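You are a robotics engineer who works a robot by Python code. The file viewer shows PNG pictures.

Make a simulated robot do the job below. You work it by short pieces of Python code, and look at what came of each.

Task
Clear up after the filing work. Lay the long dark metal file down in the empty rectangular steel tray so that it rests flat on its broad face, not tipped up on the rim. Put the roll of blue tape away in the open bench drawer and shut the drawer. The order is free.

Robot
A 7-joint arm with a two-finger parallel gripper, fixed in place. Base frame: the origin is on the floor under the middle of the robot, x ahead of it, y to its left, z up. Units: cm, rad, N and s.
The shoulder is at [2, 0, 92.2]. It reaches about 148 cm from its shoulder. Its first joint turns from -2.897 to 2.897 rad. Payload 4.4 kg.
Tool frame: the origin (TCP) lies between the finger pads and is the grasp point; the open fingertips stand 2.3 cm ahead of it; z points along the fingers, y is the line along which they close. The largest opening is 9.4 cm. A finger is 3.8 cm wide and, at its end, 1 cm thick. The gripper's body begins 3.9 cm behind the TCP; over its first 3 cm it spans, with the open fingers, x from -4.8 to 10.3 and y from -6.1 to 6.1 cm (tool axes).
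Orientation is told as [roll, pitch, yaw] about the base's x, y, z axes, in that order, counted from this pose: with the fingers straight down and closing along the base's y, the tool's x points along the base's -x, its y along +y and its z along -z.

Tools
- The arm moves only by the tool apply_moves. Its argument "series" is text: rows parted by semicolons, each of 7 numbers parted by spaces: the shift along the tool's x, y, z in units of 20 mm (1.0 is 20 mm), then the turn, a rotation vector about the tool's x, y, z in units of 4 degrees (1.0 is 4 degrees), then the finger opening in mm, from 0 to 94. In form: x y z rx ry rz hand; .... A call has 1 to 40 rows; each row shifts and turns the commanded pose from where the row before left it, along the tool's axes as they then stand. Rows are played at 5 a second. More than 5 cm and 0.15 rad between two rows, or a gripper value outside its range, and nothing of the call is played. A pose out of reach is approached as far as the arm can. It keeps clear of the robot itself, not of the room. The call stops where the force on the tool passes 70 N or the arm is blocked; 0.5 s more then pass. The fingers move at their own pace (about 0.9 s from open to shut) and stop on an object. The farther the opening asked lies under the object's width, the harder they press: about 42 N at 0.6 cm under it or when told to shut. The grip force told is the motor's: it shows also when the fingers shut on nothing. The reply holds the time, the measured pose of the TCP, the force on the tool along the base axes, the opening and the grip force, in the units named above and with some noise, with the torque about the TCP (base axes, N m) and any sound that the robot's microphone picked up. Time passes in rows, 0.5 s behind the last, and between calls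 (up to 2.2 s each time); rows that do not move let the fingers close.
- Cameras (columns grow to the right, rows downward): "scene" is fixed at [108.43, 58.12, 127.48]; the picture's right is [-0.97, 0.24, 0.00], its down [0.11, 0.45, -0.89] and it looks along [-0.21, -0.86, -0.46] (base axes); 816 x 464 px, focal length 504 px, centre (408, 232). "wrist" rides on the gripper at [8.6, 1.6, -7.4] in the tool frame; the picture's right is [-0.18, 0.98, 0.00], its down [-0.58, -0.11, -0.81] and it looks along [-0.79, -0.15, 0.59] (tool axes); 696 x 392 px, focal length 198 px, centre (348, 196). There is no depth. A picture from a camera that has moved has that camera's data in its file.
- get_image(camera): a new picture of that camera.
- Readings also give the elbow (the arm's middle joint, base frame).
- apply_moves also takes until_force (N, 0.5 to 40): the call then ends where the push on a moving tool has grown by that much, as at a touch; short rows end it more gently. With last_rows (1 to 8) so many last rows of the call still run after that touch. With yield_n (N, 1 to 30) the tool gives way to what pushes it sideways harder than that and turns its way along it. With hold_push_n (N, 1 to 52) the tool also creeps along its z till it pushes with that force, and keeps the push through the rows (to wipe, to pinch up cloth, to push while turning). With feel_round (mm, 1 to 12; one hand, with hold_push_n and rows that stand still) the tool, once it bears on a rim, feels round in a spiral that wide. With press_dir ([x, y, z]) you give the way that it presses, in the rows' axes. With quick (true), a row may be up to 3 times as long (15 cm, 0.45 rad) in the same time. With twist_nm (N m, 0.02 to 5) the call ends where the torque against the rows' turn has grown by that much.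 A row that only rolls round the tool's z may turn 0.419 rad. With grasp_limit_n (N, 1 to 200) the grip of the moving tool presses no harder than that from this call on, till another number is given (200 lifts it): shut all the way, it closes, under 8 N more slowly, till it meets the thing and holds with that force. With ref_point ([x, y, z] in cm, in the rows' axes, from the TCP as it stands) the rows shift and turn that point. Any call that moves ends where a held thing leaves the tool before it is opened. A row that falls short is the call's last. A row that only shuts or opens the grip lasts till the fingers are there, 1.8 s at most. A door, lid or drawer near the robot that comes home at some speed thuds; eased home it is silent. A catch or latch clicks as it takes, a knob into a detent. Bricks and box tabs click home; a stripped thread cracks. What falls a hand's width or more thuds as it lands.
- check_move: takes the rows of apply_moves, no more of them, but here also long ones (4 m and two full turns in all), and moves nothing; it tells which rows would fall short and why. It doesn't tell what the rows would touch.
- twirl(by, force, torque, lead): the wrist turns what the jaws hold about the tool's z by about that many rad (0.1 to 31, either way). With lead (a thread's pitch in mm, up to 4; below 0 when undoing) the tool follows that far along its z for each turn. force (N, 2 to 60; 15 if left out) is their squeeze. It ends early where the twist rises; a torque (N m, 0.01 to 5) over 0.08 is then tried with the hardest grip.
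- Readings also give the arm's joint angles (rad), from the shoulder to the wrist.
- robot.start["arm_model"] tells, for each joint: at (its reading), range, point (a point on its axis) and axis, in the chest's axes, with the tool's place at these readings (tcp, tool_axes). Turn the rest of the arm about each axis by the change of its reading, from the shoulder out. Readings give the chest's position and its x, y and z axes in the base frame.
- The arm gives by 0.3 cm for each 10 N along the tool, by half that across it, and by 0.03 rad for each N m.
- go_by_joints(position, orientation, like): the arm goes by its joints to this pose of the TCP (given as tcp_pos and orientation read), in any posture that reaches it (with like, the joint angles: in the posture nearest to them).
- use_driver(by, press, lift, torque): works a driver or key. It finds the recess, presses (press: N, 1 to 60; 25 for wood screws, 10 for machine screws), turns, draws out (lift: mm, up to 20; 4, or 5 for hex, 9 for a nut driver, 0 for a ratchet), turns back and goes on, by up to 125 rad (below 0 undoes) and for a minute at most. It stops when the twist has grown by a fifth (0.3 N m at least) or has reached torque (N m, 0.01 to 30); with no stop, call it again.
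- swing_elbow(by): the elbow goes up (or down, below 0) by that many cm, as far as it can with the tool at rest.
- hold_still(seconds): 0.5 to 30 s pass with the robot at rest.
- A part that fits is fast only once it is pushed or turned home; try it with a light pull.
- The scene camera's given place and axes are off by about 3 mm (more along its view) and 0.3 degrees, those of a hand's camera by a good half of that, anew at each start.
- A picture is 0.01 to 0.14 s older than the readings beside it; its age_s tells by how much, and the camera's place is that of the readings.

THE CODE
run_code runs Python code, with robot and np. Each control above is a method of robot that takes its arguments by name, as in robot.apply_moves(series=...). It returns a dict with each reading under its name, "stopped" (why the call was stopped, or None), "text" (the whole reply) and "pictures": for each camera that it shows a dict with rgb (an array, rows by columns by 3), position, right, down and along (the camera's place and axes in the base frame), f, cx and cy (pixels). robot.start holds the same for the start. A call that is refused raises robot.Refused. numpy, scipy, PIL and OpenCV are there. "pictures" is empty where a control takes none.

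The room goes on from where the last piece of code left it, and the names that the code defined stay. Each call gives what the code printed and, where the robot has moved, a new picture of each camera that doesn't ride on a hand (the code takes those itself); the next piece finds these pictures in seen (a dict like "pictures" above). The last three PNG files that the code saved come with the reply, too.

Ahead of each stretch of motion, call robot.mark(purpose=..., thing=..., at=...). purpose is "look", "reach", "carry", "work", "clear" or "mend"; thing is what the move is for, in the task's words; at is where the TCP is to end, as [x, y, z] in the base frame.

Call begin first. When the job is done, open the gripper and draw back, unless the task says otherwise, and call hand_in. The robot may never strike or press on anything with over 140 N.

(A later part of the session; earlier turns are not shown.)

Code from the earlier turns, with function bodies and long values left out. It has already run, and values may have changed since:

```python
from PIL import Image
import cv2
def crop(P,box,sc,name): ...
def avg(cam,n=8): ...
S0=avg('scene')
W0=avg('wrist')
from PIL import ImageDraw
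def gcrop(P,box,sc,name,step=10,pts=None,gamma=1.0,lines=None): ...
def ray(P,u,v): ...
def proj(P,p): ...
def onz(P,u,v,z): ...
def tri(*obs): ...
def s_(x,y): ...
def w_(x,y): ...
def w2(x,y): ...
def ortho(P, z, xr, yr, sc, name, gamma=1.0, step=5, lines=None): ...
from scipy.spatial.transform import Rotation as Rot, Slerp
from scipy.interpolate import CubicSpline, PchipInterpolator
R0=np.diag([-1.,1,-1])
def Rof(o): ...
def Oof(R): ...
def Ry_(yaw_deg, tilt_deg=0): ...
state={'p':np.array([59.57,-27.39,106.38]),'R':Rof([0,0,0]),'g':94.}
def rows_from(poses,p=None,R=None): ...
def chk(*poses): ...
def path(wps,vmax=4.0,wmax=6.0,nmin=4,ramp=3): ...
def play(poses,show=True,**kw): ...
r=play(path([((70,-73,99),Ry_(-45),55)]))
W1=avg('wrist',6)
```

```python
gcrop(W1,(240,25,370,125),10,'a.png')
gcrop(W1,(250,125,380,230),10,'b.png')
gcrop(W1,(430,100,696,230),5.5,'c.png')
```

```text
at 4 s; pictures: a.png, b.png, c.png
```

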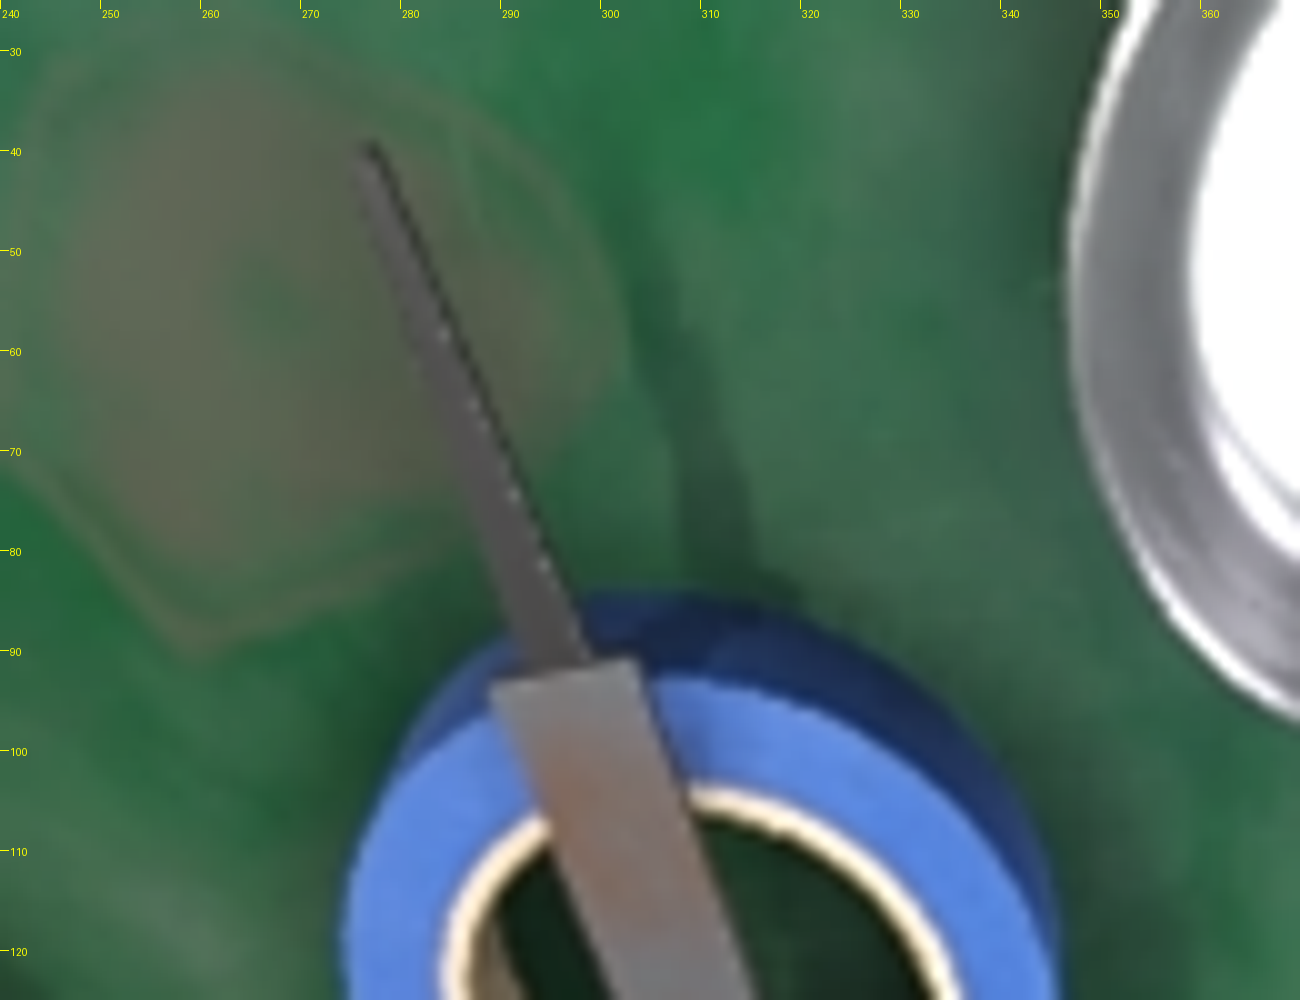

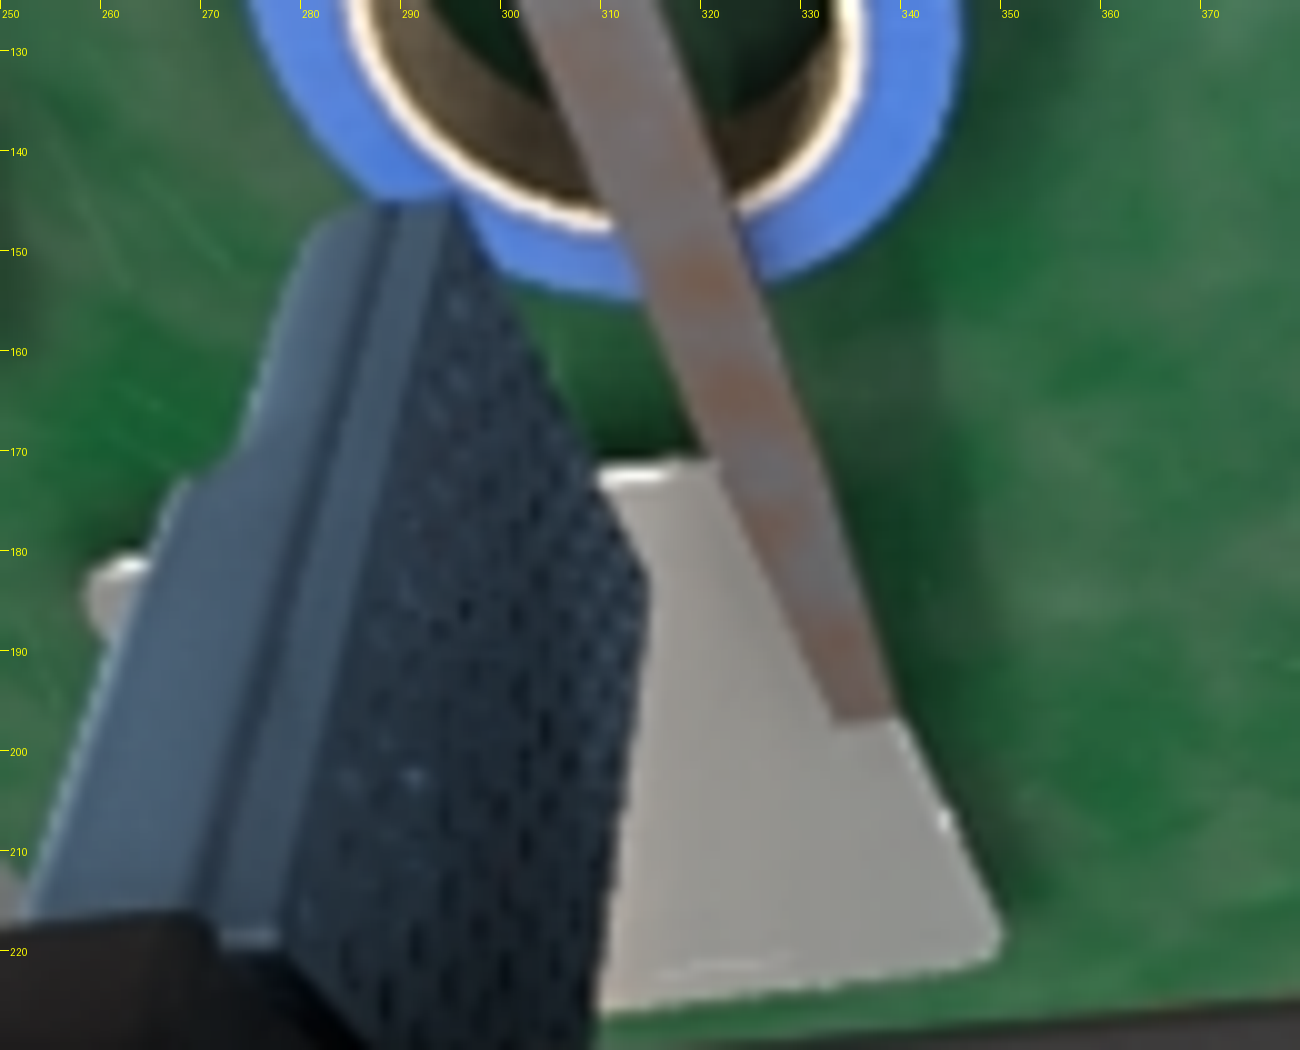

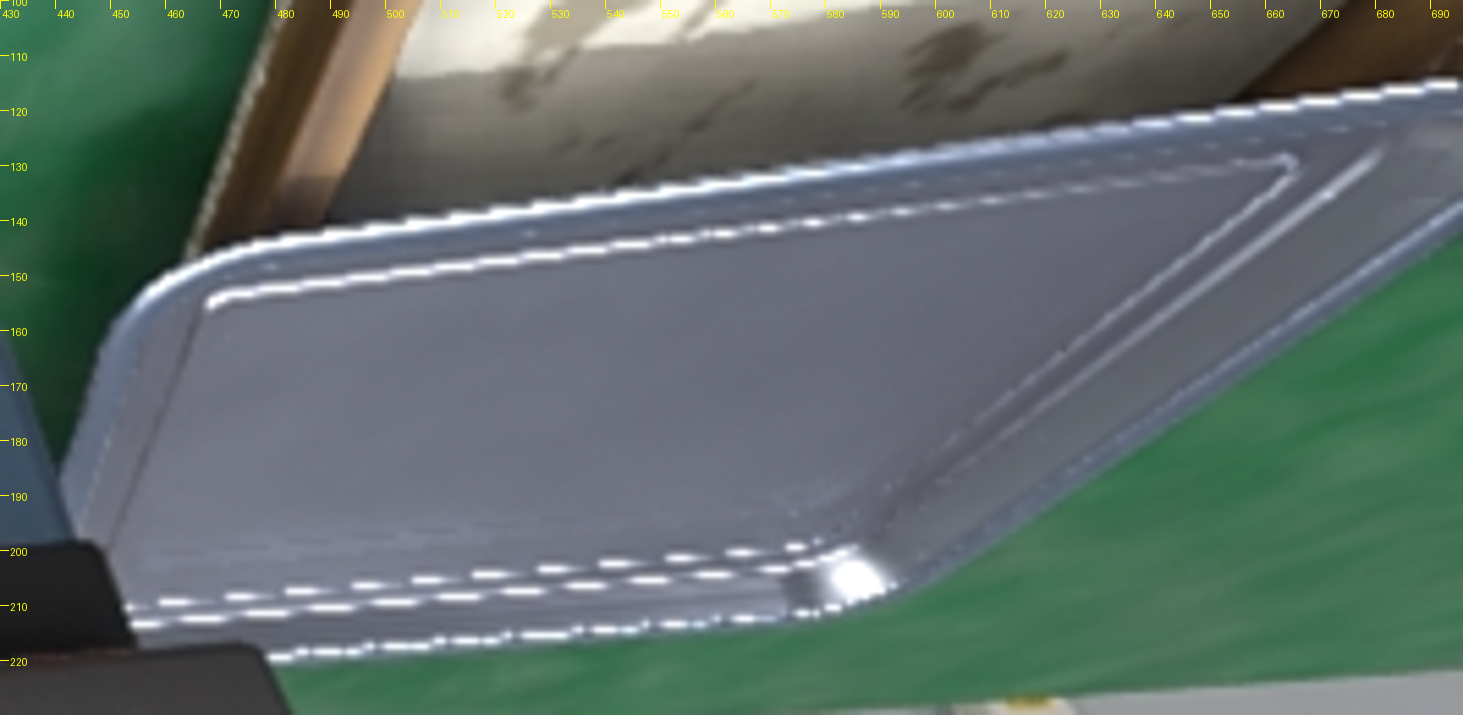

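```python
def a1(x,y): return (W1,240+x/10,25+y/10)
def b1(x,y): return (W1,250+x/10,125+y/10)
print('tang',tri(w_(577,188),a1(367,143)),tri(s_(1105,361),a1(367,143)))
print('sh L',tri(w_(579,311),a1(488,685)))
print('sh R',tri(w_(660,338),a1(634,659)))
print('end L',tri(w_(724,671),b1(835,724)))
print('end R',tri(w_(768,683),b1(897,717)))
print('scale',tri(w_(825,778),b1(1000,952)),tri(s_(47,198),b1(1000,952)))
Rm=Rof(r['orientation']); pm=np.array(r['tcp_pos'])
fing=[pm+Rm@np.array([x,y,2.3]) for x in(-1.9,1.9) for y in (-2.78,2.78)]
print([proj(W1,p).round(1) for p in fing])
gcrop(W1,(250,115,450,230),7,'a.png',pts=fing)
_=ortho(W1,78.8,(55,95),(-105,-65),25,'b.png')
_=ortho(W1,79.5,(80,135),(-95,-35),16,'c.png')
```

```text
tang (array([ 62.53, -76.72,  78.56]), [0.04, 0.04]) (array([ 61.97, -76.89,  77.74]), [0.48, 0.48])
sh L (array([ 65.95, -81.53,  78.95]), [0.11, 0.11])
sh R (array([ 67.42, -80.14,  78.88]), [0.08, 0.08])
end L (array([ 83.36, -98.68,  79.05]), [0.09, 0.09])
end R (array([ 84.51, -97.7 ,  78.99]), [0.15, 0.15])
scale (array([  94.53, -108.05,   77.16]), [0.02, 0.02]) (array([  93.26, -106.5 ,   77.36]), [0.81, 0.81])
[array([316.9, 181.4]), array([393.6, 171.8]), array([296.9, 139.7]), array([393.5, 124.3])]
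at 4 s; pictures: a.png, b.png, c.png
```

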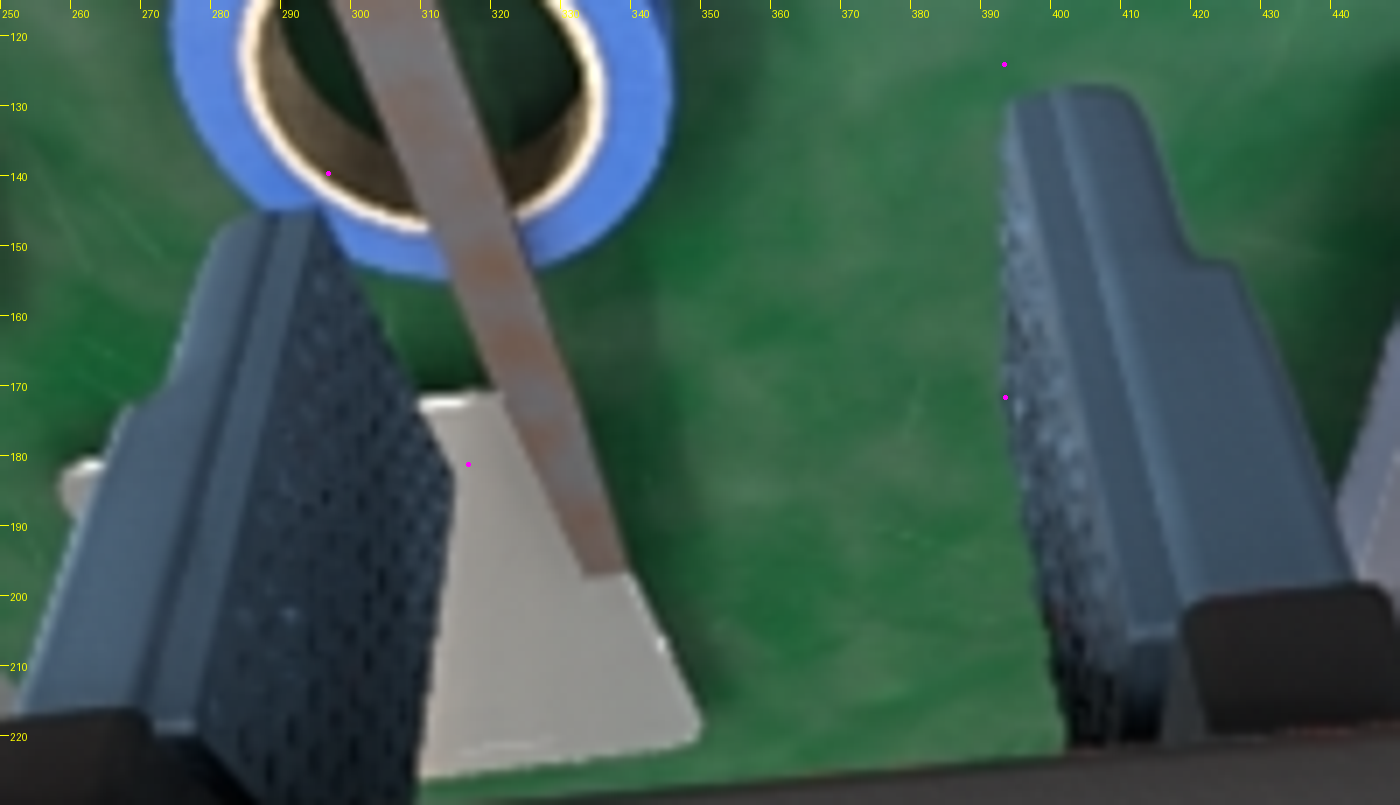

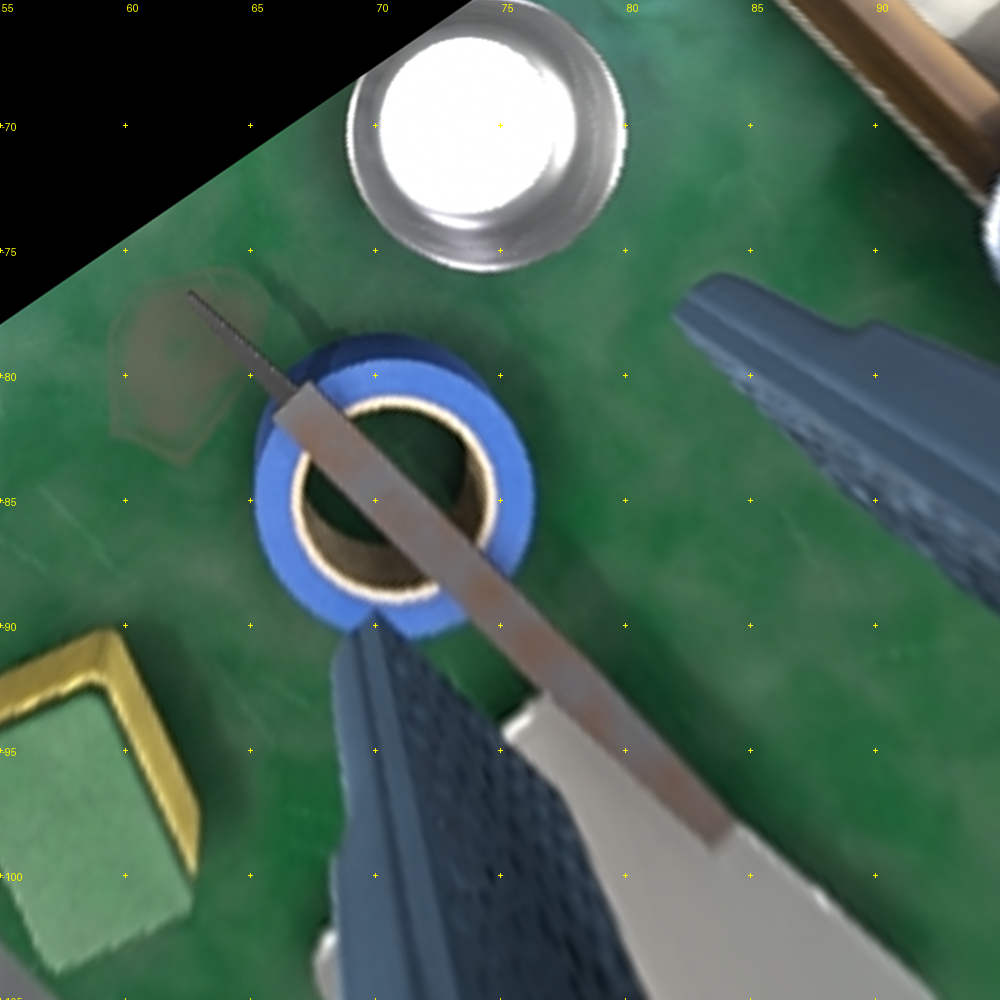

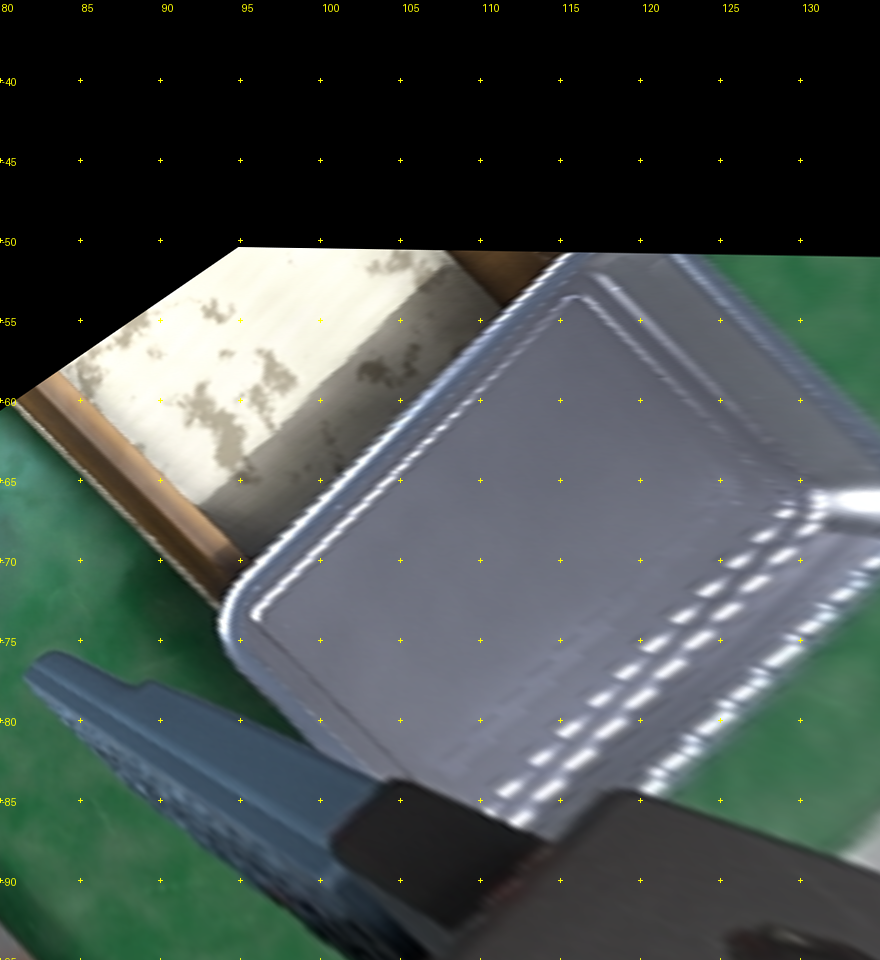

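```python
sh=np.array([66.69,-80.83]); fd=np.array([83.93,-98.19])-sh; fd/=np.linalg.norm(fd)
gp=sh+10.5*fd; print(gp,np.degrees(np.arctan2(fd[1],fd[0])))
robot.mark(purpose='reach',thing='long dark metal file',at=[*gp.round(1),80.8])
r=play(path([((73.2,-85,91),Ry_(-45.1),46),((*gp,84.5),Ry_(-45.1),40)],vmax=3.5))
W2=avg('wrist',6); S2=avg('scene',6); r2=r
gcrop(W2,(0,0,696,392),2,'a.png',step=50)
gcrop(S2,(330,90,480,200),8,'b.png')
_=ortho(W2,78.9,(62,92),(-105,-75),32,'c.png')
```

```text
[ 74.08882657 -88.28032653] -45.19871288943791
time: 5.9
tcp_pos: [74.05, -88.32, 84.55]
orientation: [0.001, 0.0, -0.783]
wrist_force: [-0.8, 0.3, 0.9]
moment: [-0.01, 0.02, 0.02]
grip_width: 4.09
finger_force: 0.1
joint angles: [0.885, 0.831, 0.223, 1.011, 0.0, 1.079, -0.103]
elbow: [37.78, -43.87, 127.33]
joints allow a turn about the tool's z of: [2.967, -2.793]
chest position: [0.04, 0.04, 92.39]
chest axes: [[1.0, 0.0, 0.0], [0.0, 1.0, 0.0], [0.0, 0.0, 1.0]]
commanded [ 74.09 -88.28  84.5 ] [ 0.     0.    -0.787]
at 6 s; pictures: scene, a.png, b.png, c.png
```

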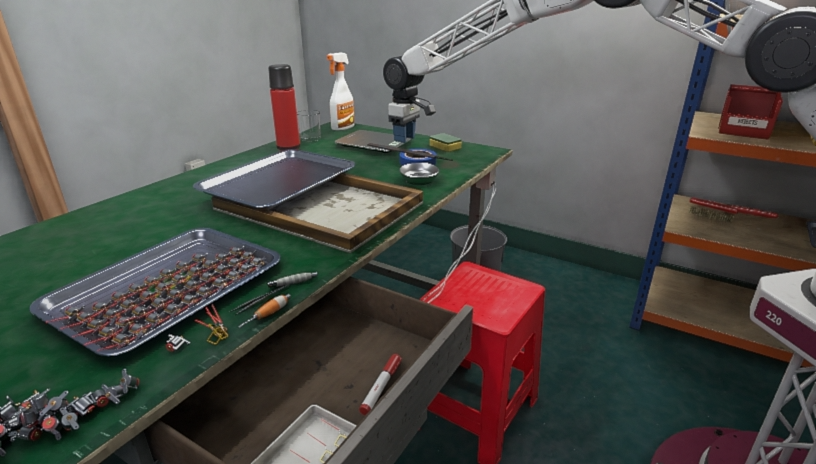

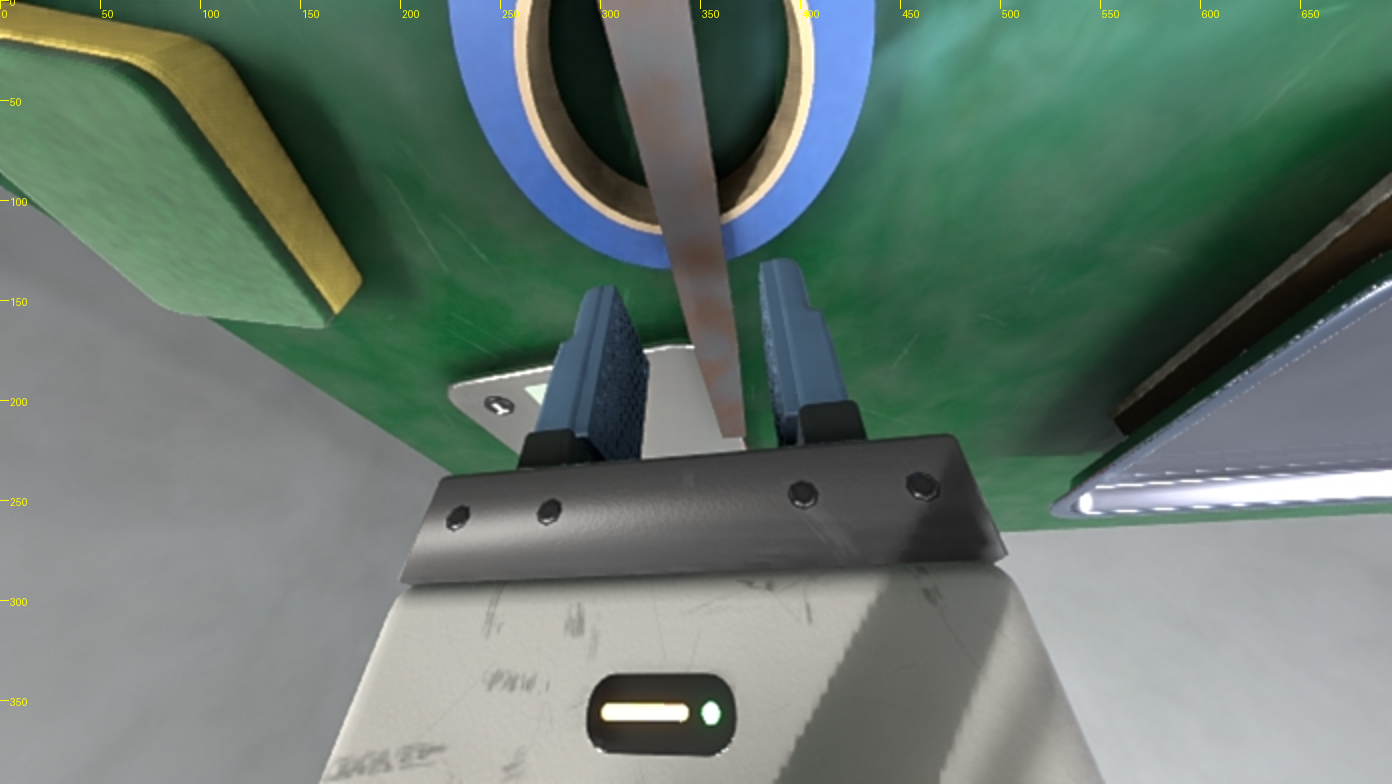

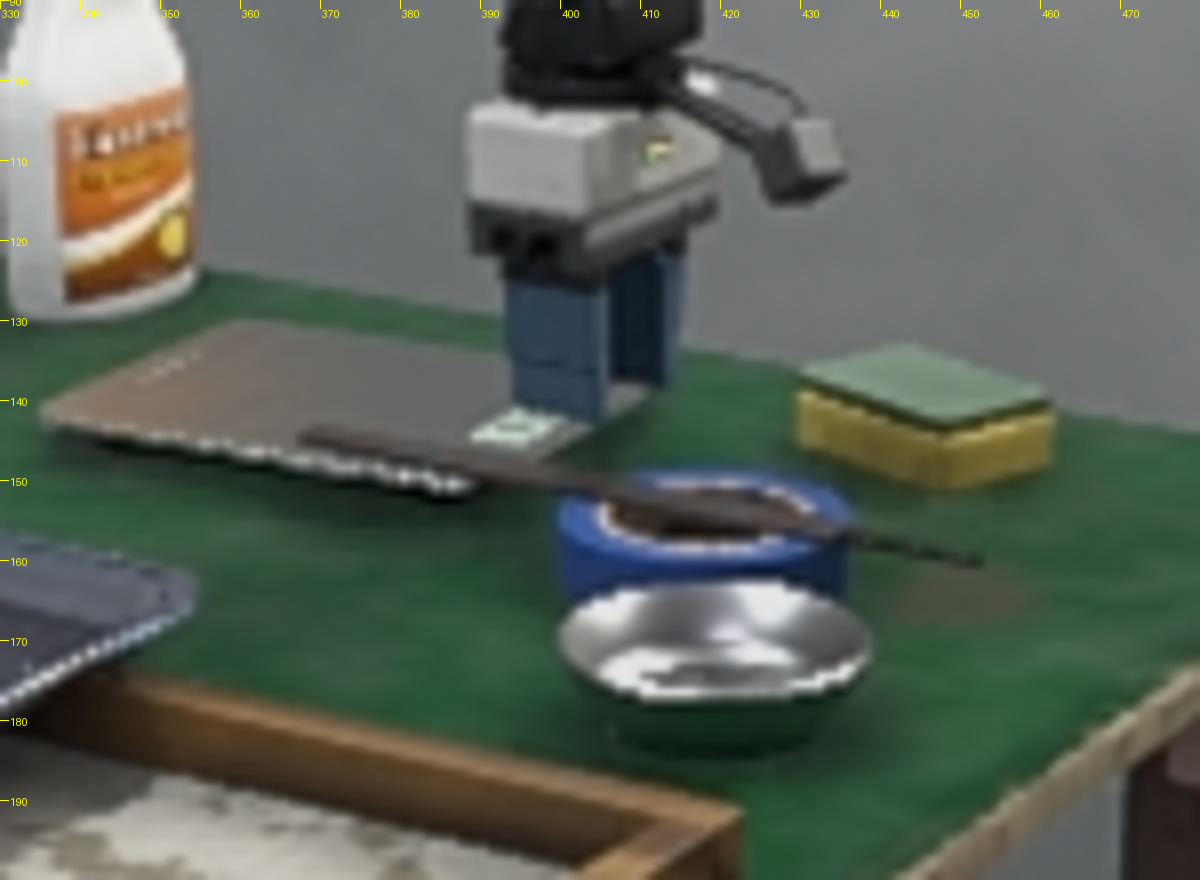

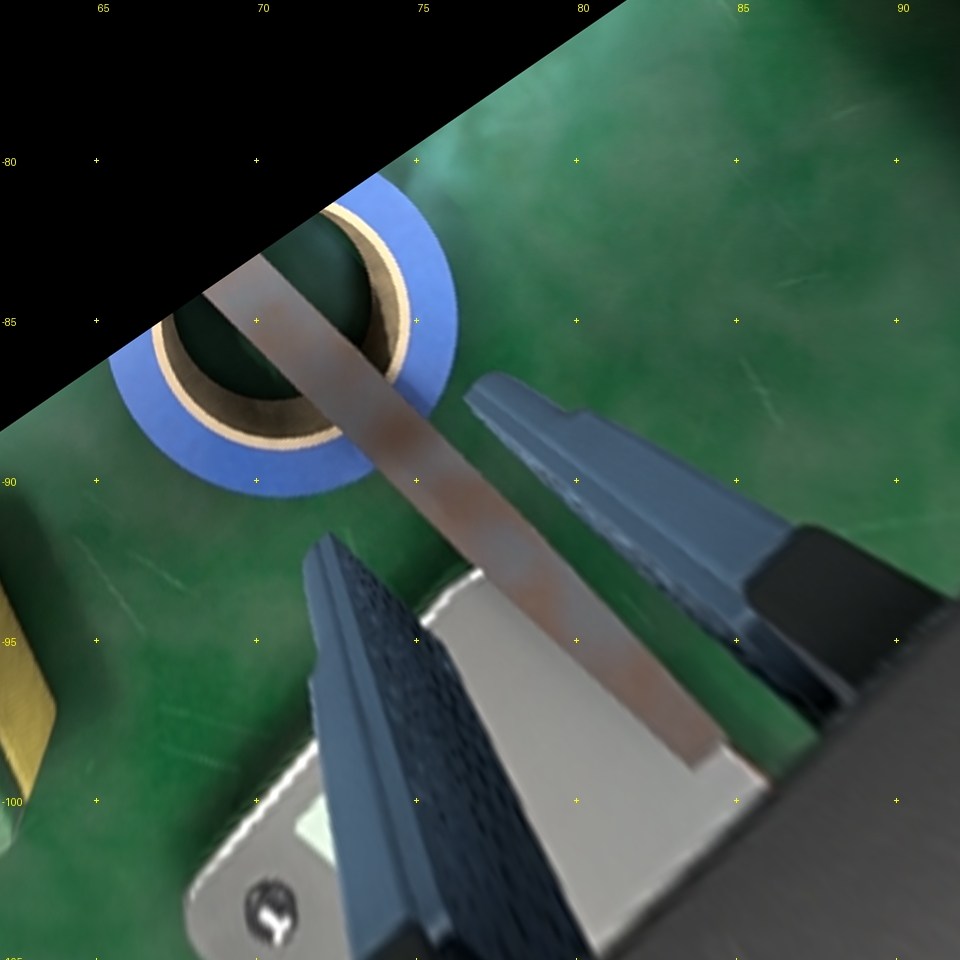

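```python
from scipy.optimize import least_squares
from scipy.ndimage import map_coordinates
def samp(P,pts):
    uv=np.array([proj(P,p) for p in pts])-0.5
    return np.stack([map_coordinates(P['rgb'][...,c].astype(float),[uv[:,1],uv[:,0]],order=1,cval=np.nan) for c in range(3)],-1),uv+0.5
def ring_edges(P,c,z,r0,r1,kind):
    out=[]
    for a in np.radians(np.arange(0,360,4)):
        rs=np.linspace(r0,r1,60); pts=[(c[0]+q*np.cos(a),c[1]+q*np.sin(a),z) for q in rs]
        col,uv=samp(P,pts)
        if np.isnan(col).any(): continue
        if kind=='out':
            f=col[:,2]
            if not(f[0]>160 and col[0,2]-col[0,0]>60 and f[-1]<110 and col[-1,1]>col[-1,0]+8 and (col[-1,1]>col[-1,2] or col[-1,0]<45)): continue
        else:
            f=col[:,0]-col[:,2]
            i0=np.argmax(col[:,0]); 
            if not(col[i0,0]>180 and f[-1]<-60): continue
            f=col[i0:,0]; uv=uv[i0:]
        th=(f[0]+f[-1])/2; i=np.argmax(f<th)
        if i==0: continue
        t=(f[i-1]-th)/(f[i-1]-f[i]); out.append(uv[i-1]*(1-t)+uv[i]*t)
    return out
E=[]
for P in (W0,W1,W2):
    E.append((P,0,ring_edges(P,(70.85,-85.1),78.6,5.0,6.2,'out'))); E.append((P,1,ring_edges(P,(70.85,-85.1),78.6,3.6,4.8,'in')))
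print([len(e[2]) for e in E])
def res(x,E=E):
    return np.concatenate([[np.linalg.norm(onz(P,*uv,x[2])[:2]-x[:2])-x[3+k] for uv in L] for P,k,L in E])
for EE in (E,E[2:],E[:4]):
    f=least_squares(res,[70.8,-85,78.5,5.6,4.1],args=(EE,),loss='soft_l1',f_scale=0.05); print(f.x.round(2),np.std(f.fun).round(3))
gcrop(W2,(300,160,420,235),10,'a.png')
gcrop(W2,(510,80,696,275),5,'b.png')
```

```text
[61, 71, 69, 70, 42, 49]
[ 70.85 -85.12  78.53   5.67   4.18] 0.094
[ 70.8  -85.09  78.59   5.65   4.15] 0.03
[ 70.9  -85.14  78.53   5.69   4.22] 0.096
at 6 s; pictures: a.png, b.png
```

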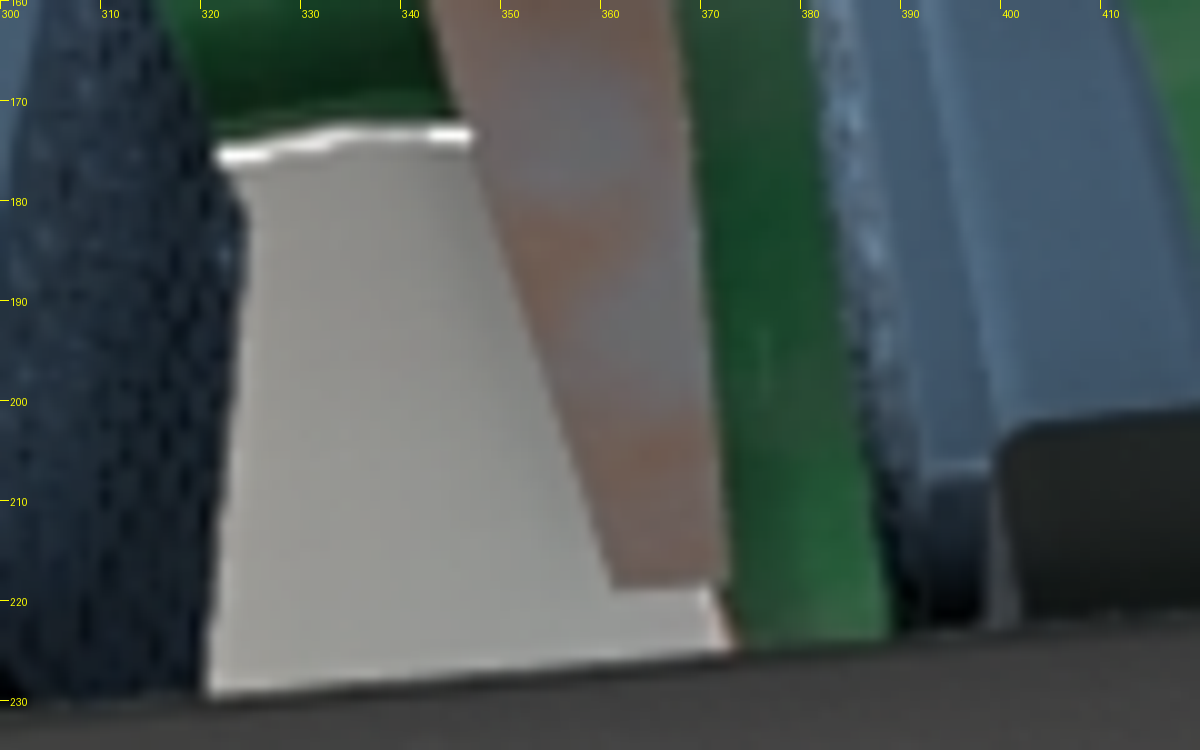

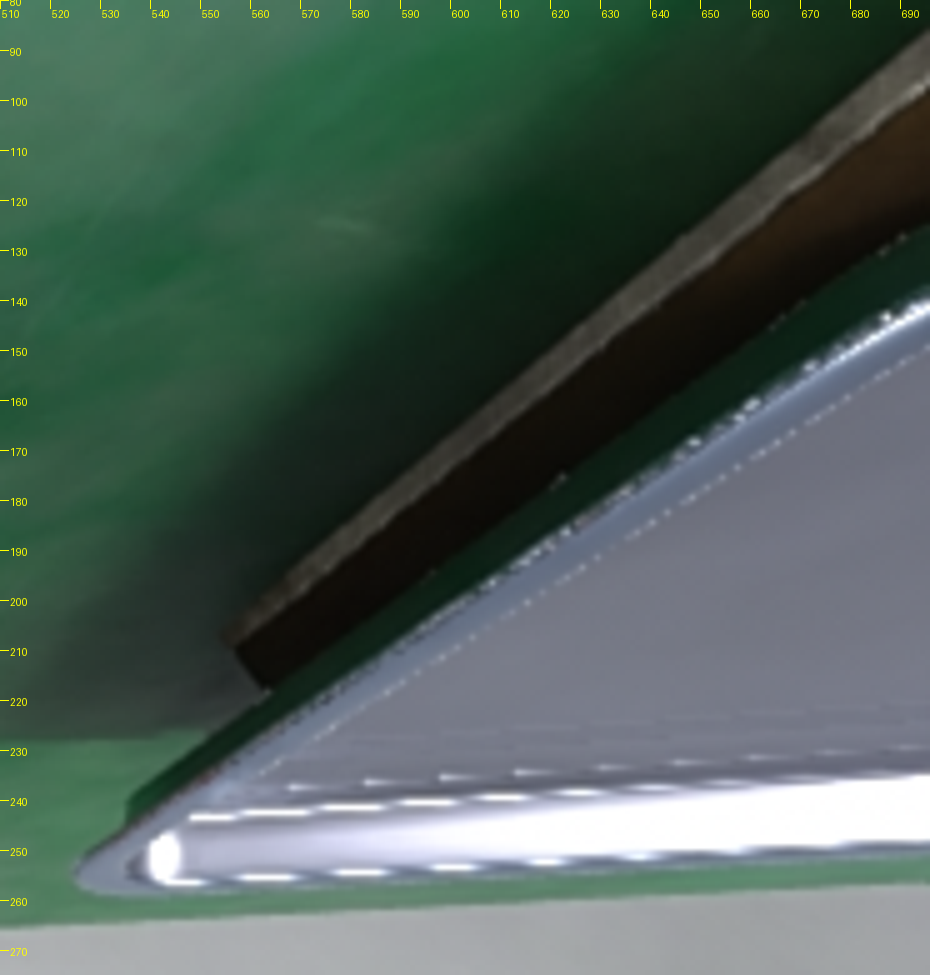

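```python
print(tri(b1(835,724),(W2,361.2,219)),tri(b1(897,717),(W2,372.8,218.3)))
Rg=Ry_(-45.1)
zs=[84,83.5,83,82.5,82.05,81.7,81.45,81.25,81.1,81.0,80.9,80.8,80.7,80.6,80.5,80.4]
r=play([((*gp,z),Rg,34) for z in zs],until_force=3)
```

```text
(array([ 83.05, -98.36,  79.36]), [0.05, 0.05]) (array([ 84.01, -97.21,  79.48]), [0.06, 0.06])
time: 9.4
tcp_pos: [74.14, -88.25, 80.84]
orientation: [0.001, 0.0, -0.783]
wrist_force: [0.0, 0.3, 0.7]
moment: [-0.01, 0.0, 0.0]
grip_width: 3.42
finger_force: 0.0
joint angles: [0.887, 0.852, 0.239, 1.009, 0.0, 1.042, -0.103]
elbow: [38.51, -44.66, 125.78]
joints allow a turn about the tool's z of: [2.967, -2.793]
chest position: [0.04, 0.04, 92.39]
chest axes: [[1.0, 0.0, 0.0], [0.0, 1.0, 0.0], [0.0, 0.0, 1.0]]
stopped in row 15: the force on the tool changed by as much as was asked; the commanded pose now lies on the row's line, as far along as the tool got
commanded [ 74.14 -88.25  80.84] [ 0.001  0.    -0.783]
at 9 s; pictures: scene
```

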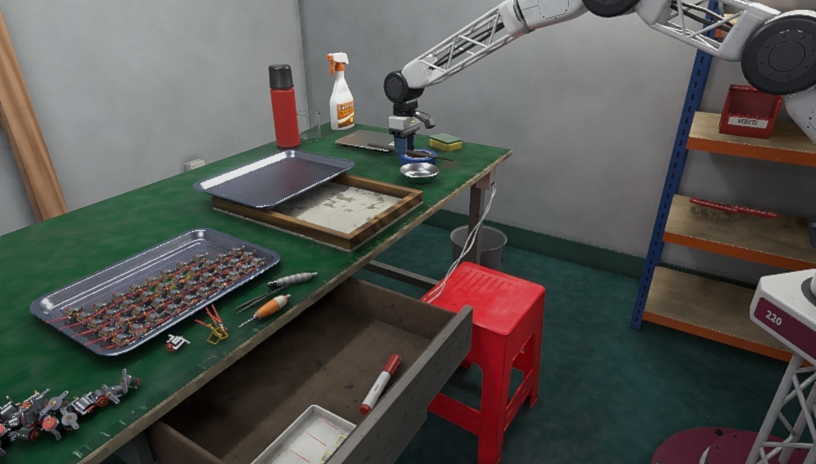

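```python
state.update(p=np.array([*gp,80.84]),R=Rg)
r=play([(state['p'],Rg,0)])
W3=avg('wrist',4); r3=r
gcrop(W3,(180,0,520,250),4,'a.png',step=20)
```

```text
time: 10.1
tcp_pos: [74.14, -88.25, 80.85]
orientation: [0.001, 0.0, -0.783]
wrist_force: [-0.1, -1.0, 0.1]
mean force: [-0.1, -0.28, 0.19]
moment: [-0.01, 0.02, -0.01]
grip_width: 2.09
finger_force: 41.9
joint angles: [0.887, 0.852, 0.239, 1.009, 0.0, 1.042, -0.103]
elbow: [38.51, -44.66, 125.78]
joints allow a turn about the tool's z of: [2.967, -2.793]
chest position: [0.04, 0.04, 92.39]
chest axes: [[1.0, 0.0, 0.0], [0.0, 1.0, 0.0], [0.0, 0.0, 1.0]]
commanded [ 74.09 -88.28  80.84] [ 0.     0.    -0.787]
at 10 s; pictures: scene, a.png
```

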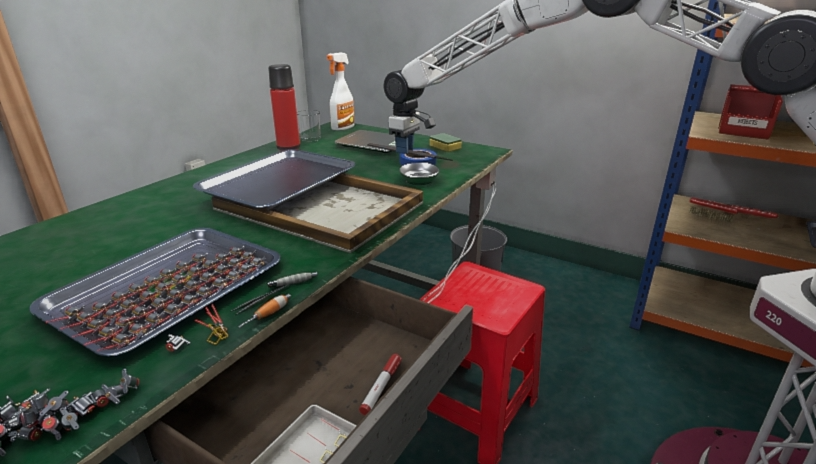

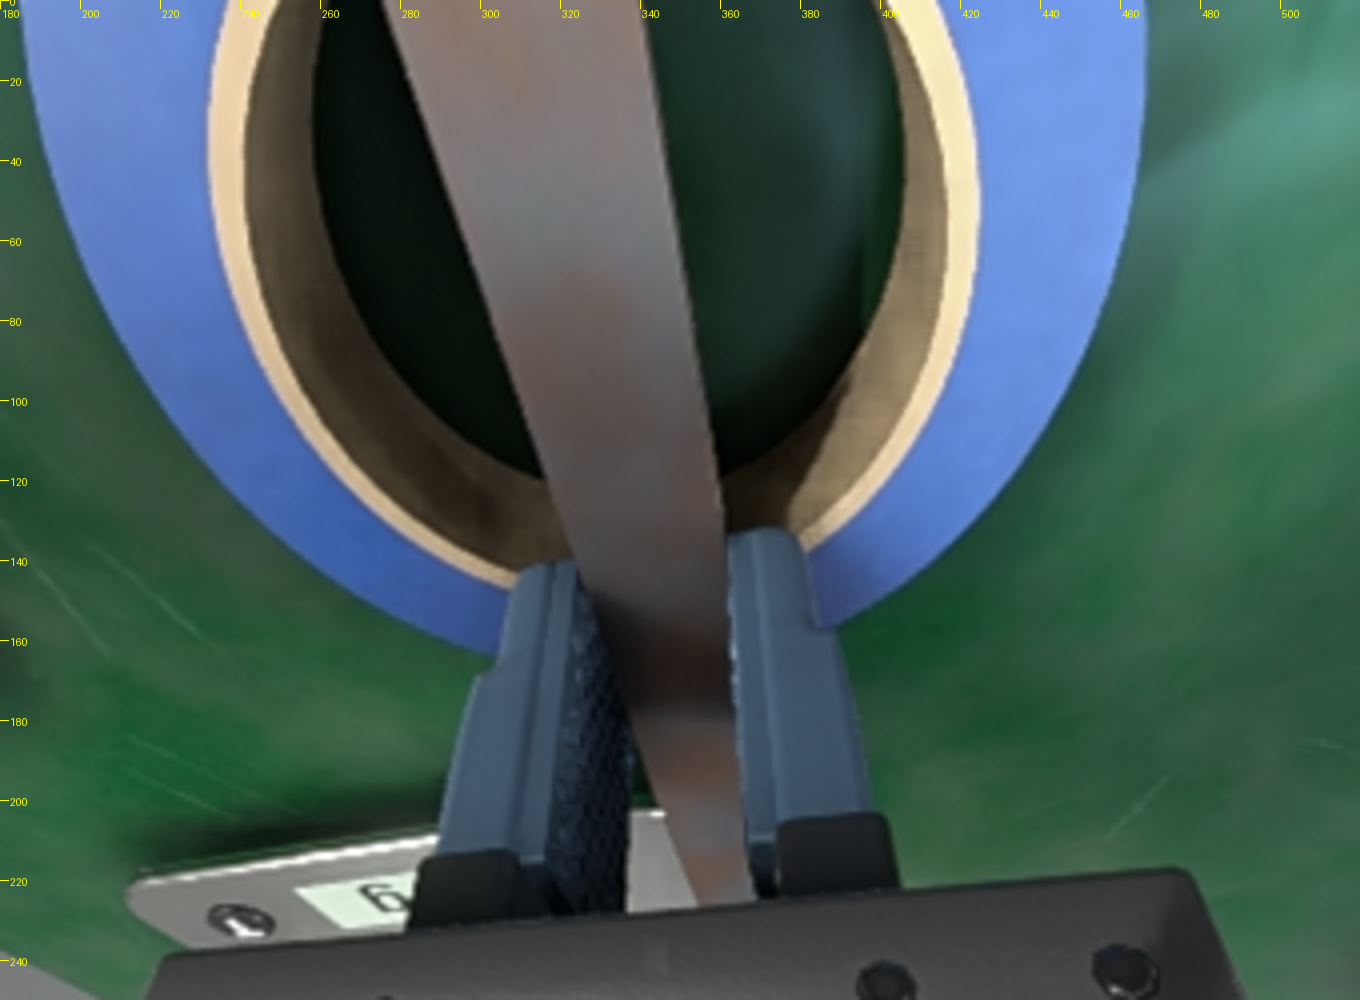

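```python
def adj(P,dt,dr,cam):
    Q=dict(P); M=np.array([P['right'],P['down'],P['along']],float).T
    Q['position']=np.array(P['position'])+M@dt
    M2=M@Rot.from_rotvec(dr).as_matrix(); Q['right'],Q['down'],Q['along']=M2.T
    return Q
def sA(x,y): return (S0,180+x/5.5,135+y/5.5)
def c1(x,y): return (W1,430+x/5.5,100+y/5.5)
def c2(x,y): return (W2,510+x/5,80+y/5)
PT={'tang':[s_(1105,361),w_(577,188),a1(367,143)],
 'shL':[w_(579,311),a1(488,685)],'shR':[w_(660,338),a1(634,659)],
 'end':[s_(343,215),w_(746,677),b1(866,720),(W2,367,218.6)],
 'scaleA':[s_(47,196),w_(823,778),b1(997,952)],
 'scaleB':[s_(740,160),w_(163,430),b1(86,588),(W2,224,194)],
 'frameT':[(S0,351,238.5),w2(516,600)],'frameB':[(S0,351,252),w2(518,562)],
 'drT':[(S0,472.7,307.2),w2(901,199)],'drB':[(S0,471,350),w2(851,88)],
 'tapeC':[s_(795,308)]}
rim=[sA(*p) for p in [(100,256),(300,184),(500,112),(570,87),(615,80),(700,93),(800,114),(900,136),(950,148),(963,160),(940,183),(800,246),(650,317),(520,381),(450,399),(350,378),(250,345),(150,314),(72,280)]]
rim+=[c1(*p) for p in [(62,470),(100,355),(135,298),(200,255),(300,232),(600,192),(900,153),(1200,112),(1440,80),(1440,225),(1250,355),(1050,497),(930,577),(860,607),(700,625),(500,645),(300,662)]]
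rim+=[c2(*p) for p in [(920,300),(750,415),(550,552),(350,683),(150,815),(75,872),(110,893),(300,895),(600,877),(900,856)]]
names=list(PT); 
p0=np.concatenate([tri(*PT[n])[0] if len(PT[n])>1 else [70.8,-85.1,78.57] for n in names])
def rr_sd(p,t):
    c,s=np.cos(t[3]),np.sin(t[3]); d=p[:2]-t[:2]; q=np.abs([c*d[0]+s*d[1],-s*d[0]+c*d[1]])-(t[4:6]-t[6])
    return np.linalg.norm(np.maximum(q,0))+min(max(q),0)-t[6]
def rr_line(t,z=None,inset=0):
    z=t[2] if z is None else z; a,b=t[4]-inset,t[5]-inset; r_=max(t[6]-inset,0.5); L=[]
    for k,(sx,sy) in enumerate([(1,1),(-1,1),(-1,-1),(1,-1)]):
        for an in np.linspace(k*np.pi/2,(k+1)*np.pi/2,8): L.append([sx*(a-r_)+r_*np.cos(an),sy*(b-r_)+r_*np.sin(an)])
    L.append(L[0]); L=np.array(L); c,s=np.cos(t[3]),np.sin(t[3])
    return np.c_[t[0]+c*L[:,0]-s*L[:,1],t[1]+s*L[:,0]+c*L[:,1],np.full(len(L),z)]
def cam(P,x): return adj(P,x[0:3],x[3:6],0) if P['f']>300 else adj(P,x[6:9],x[9:12],1)
def resB(x):
    C={id(P):cam(P,x) for P in (S0,W0,W1,W2)}
    o=list(x[0:3]/[.3,.3,.5])+list(x[3:6]/.0052)+list(x[6:9]/.17)+list(x[9:12]/.003)
    t=x[12:19]; pts=x[19:].reshape(-1,3)
    for n,p in zip(names,pts):
        for P,u,v in PT[n]: o+=list((proj(C[id(P)],p)-[u,v])/0.6)
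    o+=list((pts[-1]-[70.82,-85.1,78.55])/0.15)
    for P,u,v in rim:
        Q=C[id(P)]; d=rr_sd(onz(Q,u,v,t[2]),t); g=np.hypot(rr_sd(onz(Q,u+1,v,t[2]),t)-d,rr_sd(onz(Q,u,v+1,t[2]),t)-d)
        o.append(d/g/0.8)
    return np.array(o)
fB=least_squares(resB,np.r_[np.zeros(12),111.5,-67.5,81,np.radians(43),17,12,3,p0],loss='soft_l1')
xB=fB.x; np.set_printoptions(suppress=True,linewidth=150)
print(xB[:12].round(4)); T=xB[12:19]; print('tray',T.round(2),np.degrees(T[3])); print(dict(zip(names,xB[19:].reshape(-1,3).round(2).tolist()))); print(fB.fun.round(1))
gcrop(cam(S0,xB),(180,135,380,225),7,'a.png',lines=[rr_line(T)])
gcrop(cam(W1,xB),(430,100,696,230),5.5,'b.png',lines=[rr_line(T)])
```

```text
[ 0.147  -0.2298  0.8424  0.0059 -0.0064  0.0038  0.1255 -0.1102 -0.0439 -0.0001 -0.      0.0009]
tray [111.89 -69.97  81.54   0.79  17.55  13.21   3.19] 45.11952324119816
{'tang': [62.53, -76.55, 78.57], 'shL': [65.94, -81.47, 78.76], 'shR': [67.42, -80.06, 78.71], 'end': [83.91, -98.05, 79.03], 'scaleA': [93.58, -106.56, 77.9], 'scaleB': [67.64, -104.92, 77.85], 'frameT': [98.37, -32.91, 79.94], 'frameB': [98.57, -32.76, 76.93], 'drT': [79.49, -12.31, 73.97], 'drB': [79.39, -12.36, 64.17], 'tapeC': [70.75, -85.09, 78.57]}
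[ 0.5 -0.8  1.7  1.1 -1.2  0.7  0.7 -0.6 -0.3 -0.  -0.   0.3 -0.5  1.5 -0.2  1.  -0.3 -0.2 -0.5 -0.3  0.6 -0.  -0.1 -0.1  0.1  0.  -0.2 -0.1 -0.6
  0.3  0.3  0.7  0.  -0.8 -0.2  0.3 -0.9  0.6  0.4 -0.7 -0.3 -0.2  1.8 -0.9 -0.3 -0.4 -0.5  1.  -0.2 -0.2  0.2 -0.4 -0.2 -0.3  0.2 -0.6  0.8  0.4
 -0.4  1.  -0.2 -0.1  0.1 -0.2 -0.6  0.2 -0.5  0.1  0.1  1.   0.2 -0.7 -0.8 -0.1  0.3  0.2 -0.1 -0.3 -0.6  0.6 -0.5 -0.9 -0.7  0.8  1.4  0.5  0.
  0.4  1.8  1.3  0.4  0.3  0.5  0.3 -0.1 -0.1 -0.2 -1.7 -1.2  0.3  0.2 -0.5 -2.  -1.1 -0.9  0.3 -0.3 -0.8 -0.2  0.2 -1.3 -0.1  2.6  2.3  1.3]
at 10 s; pictures: a.png, b.png
```

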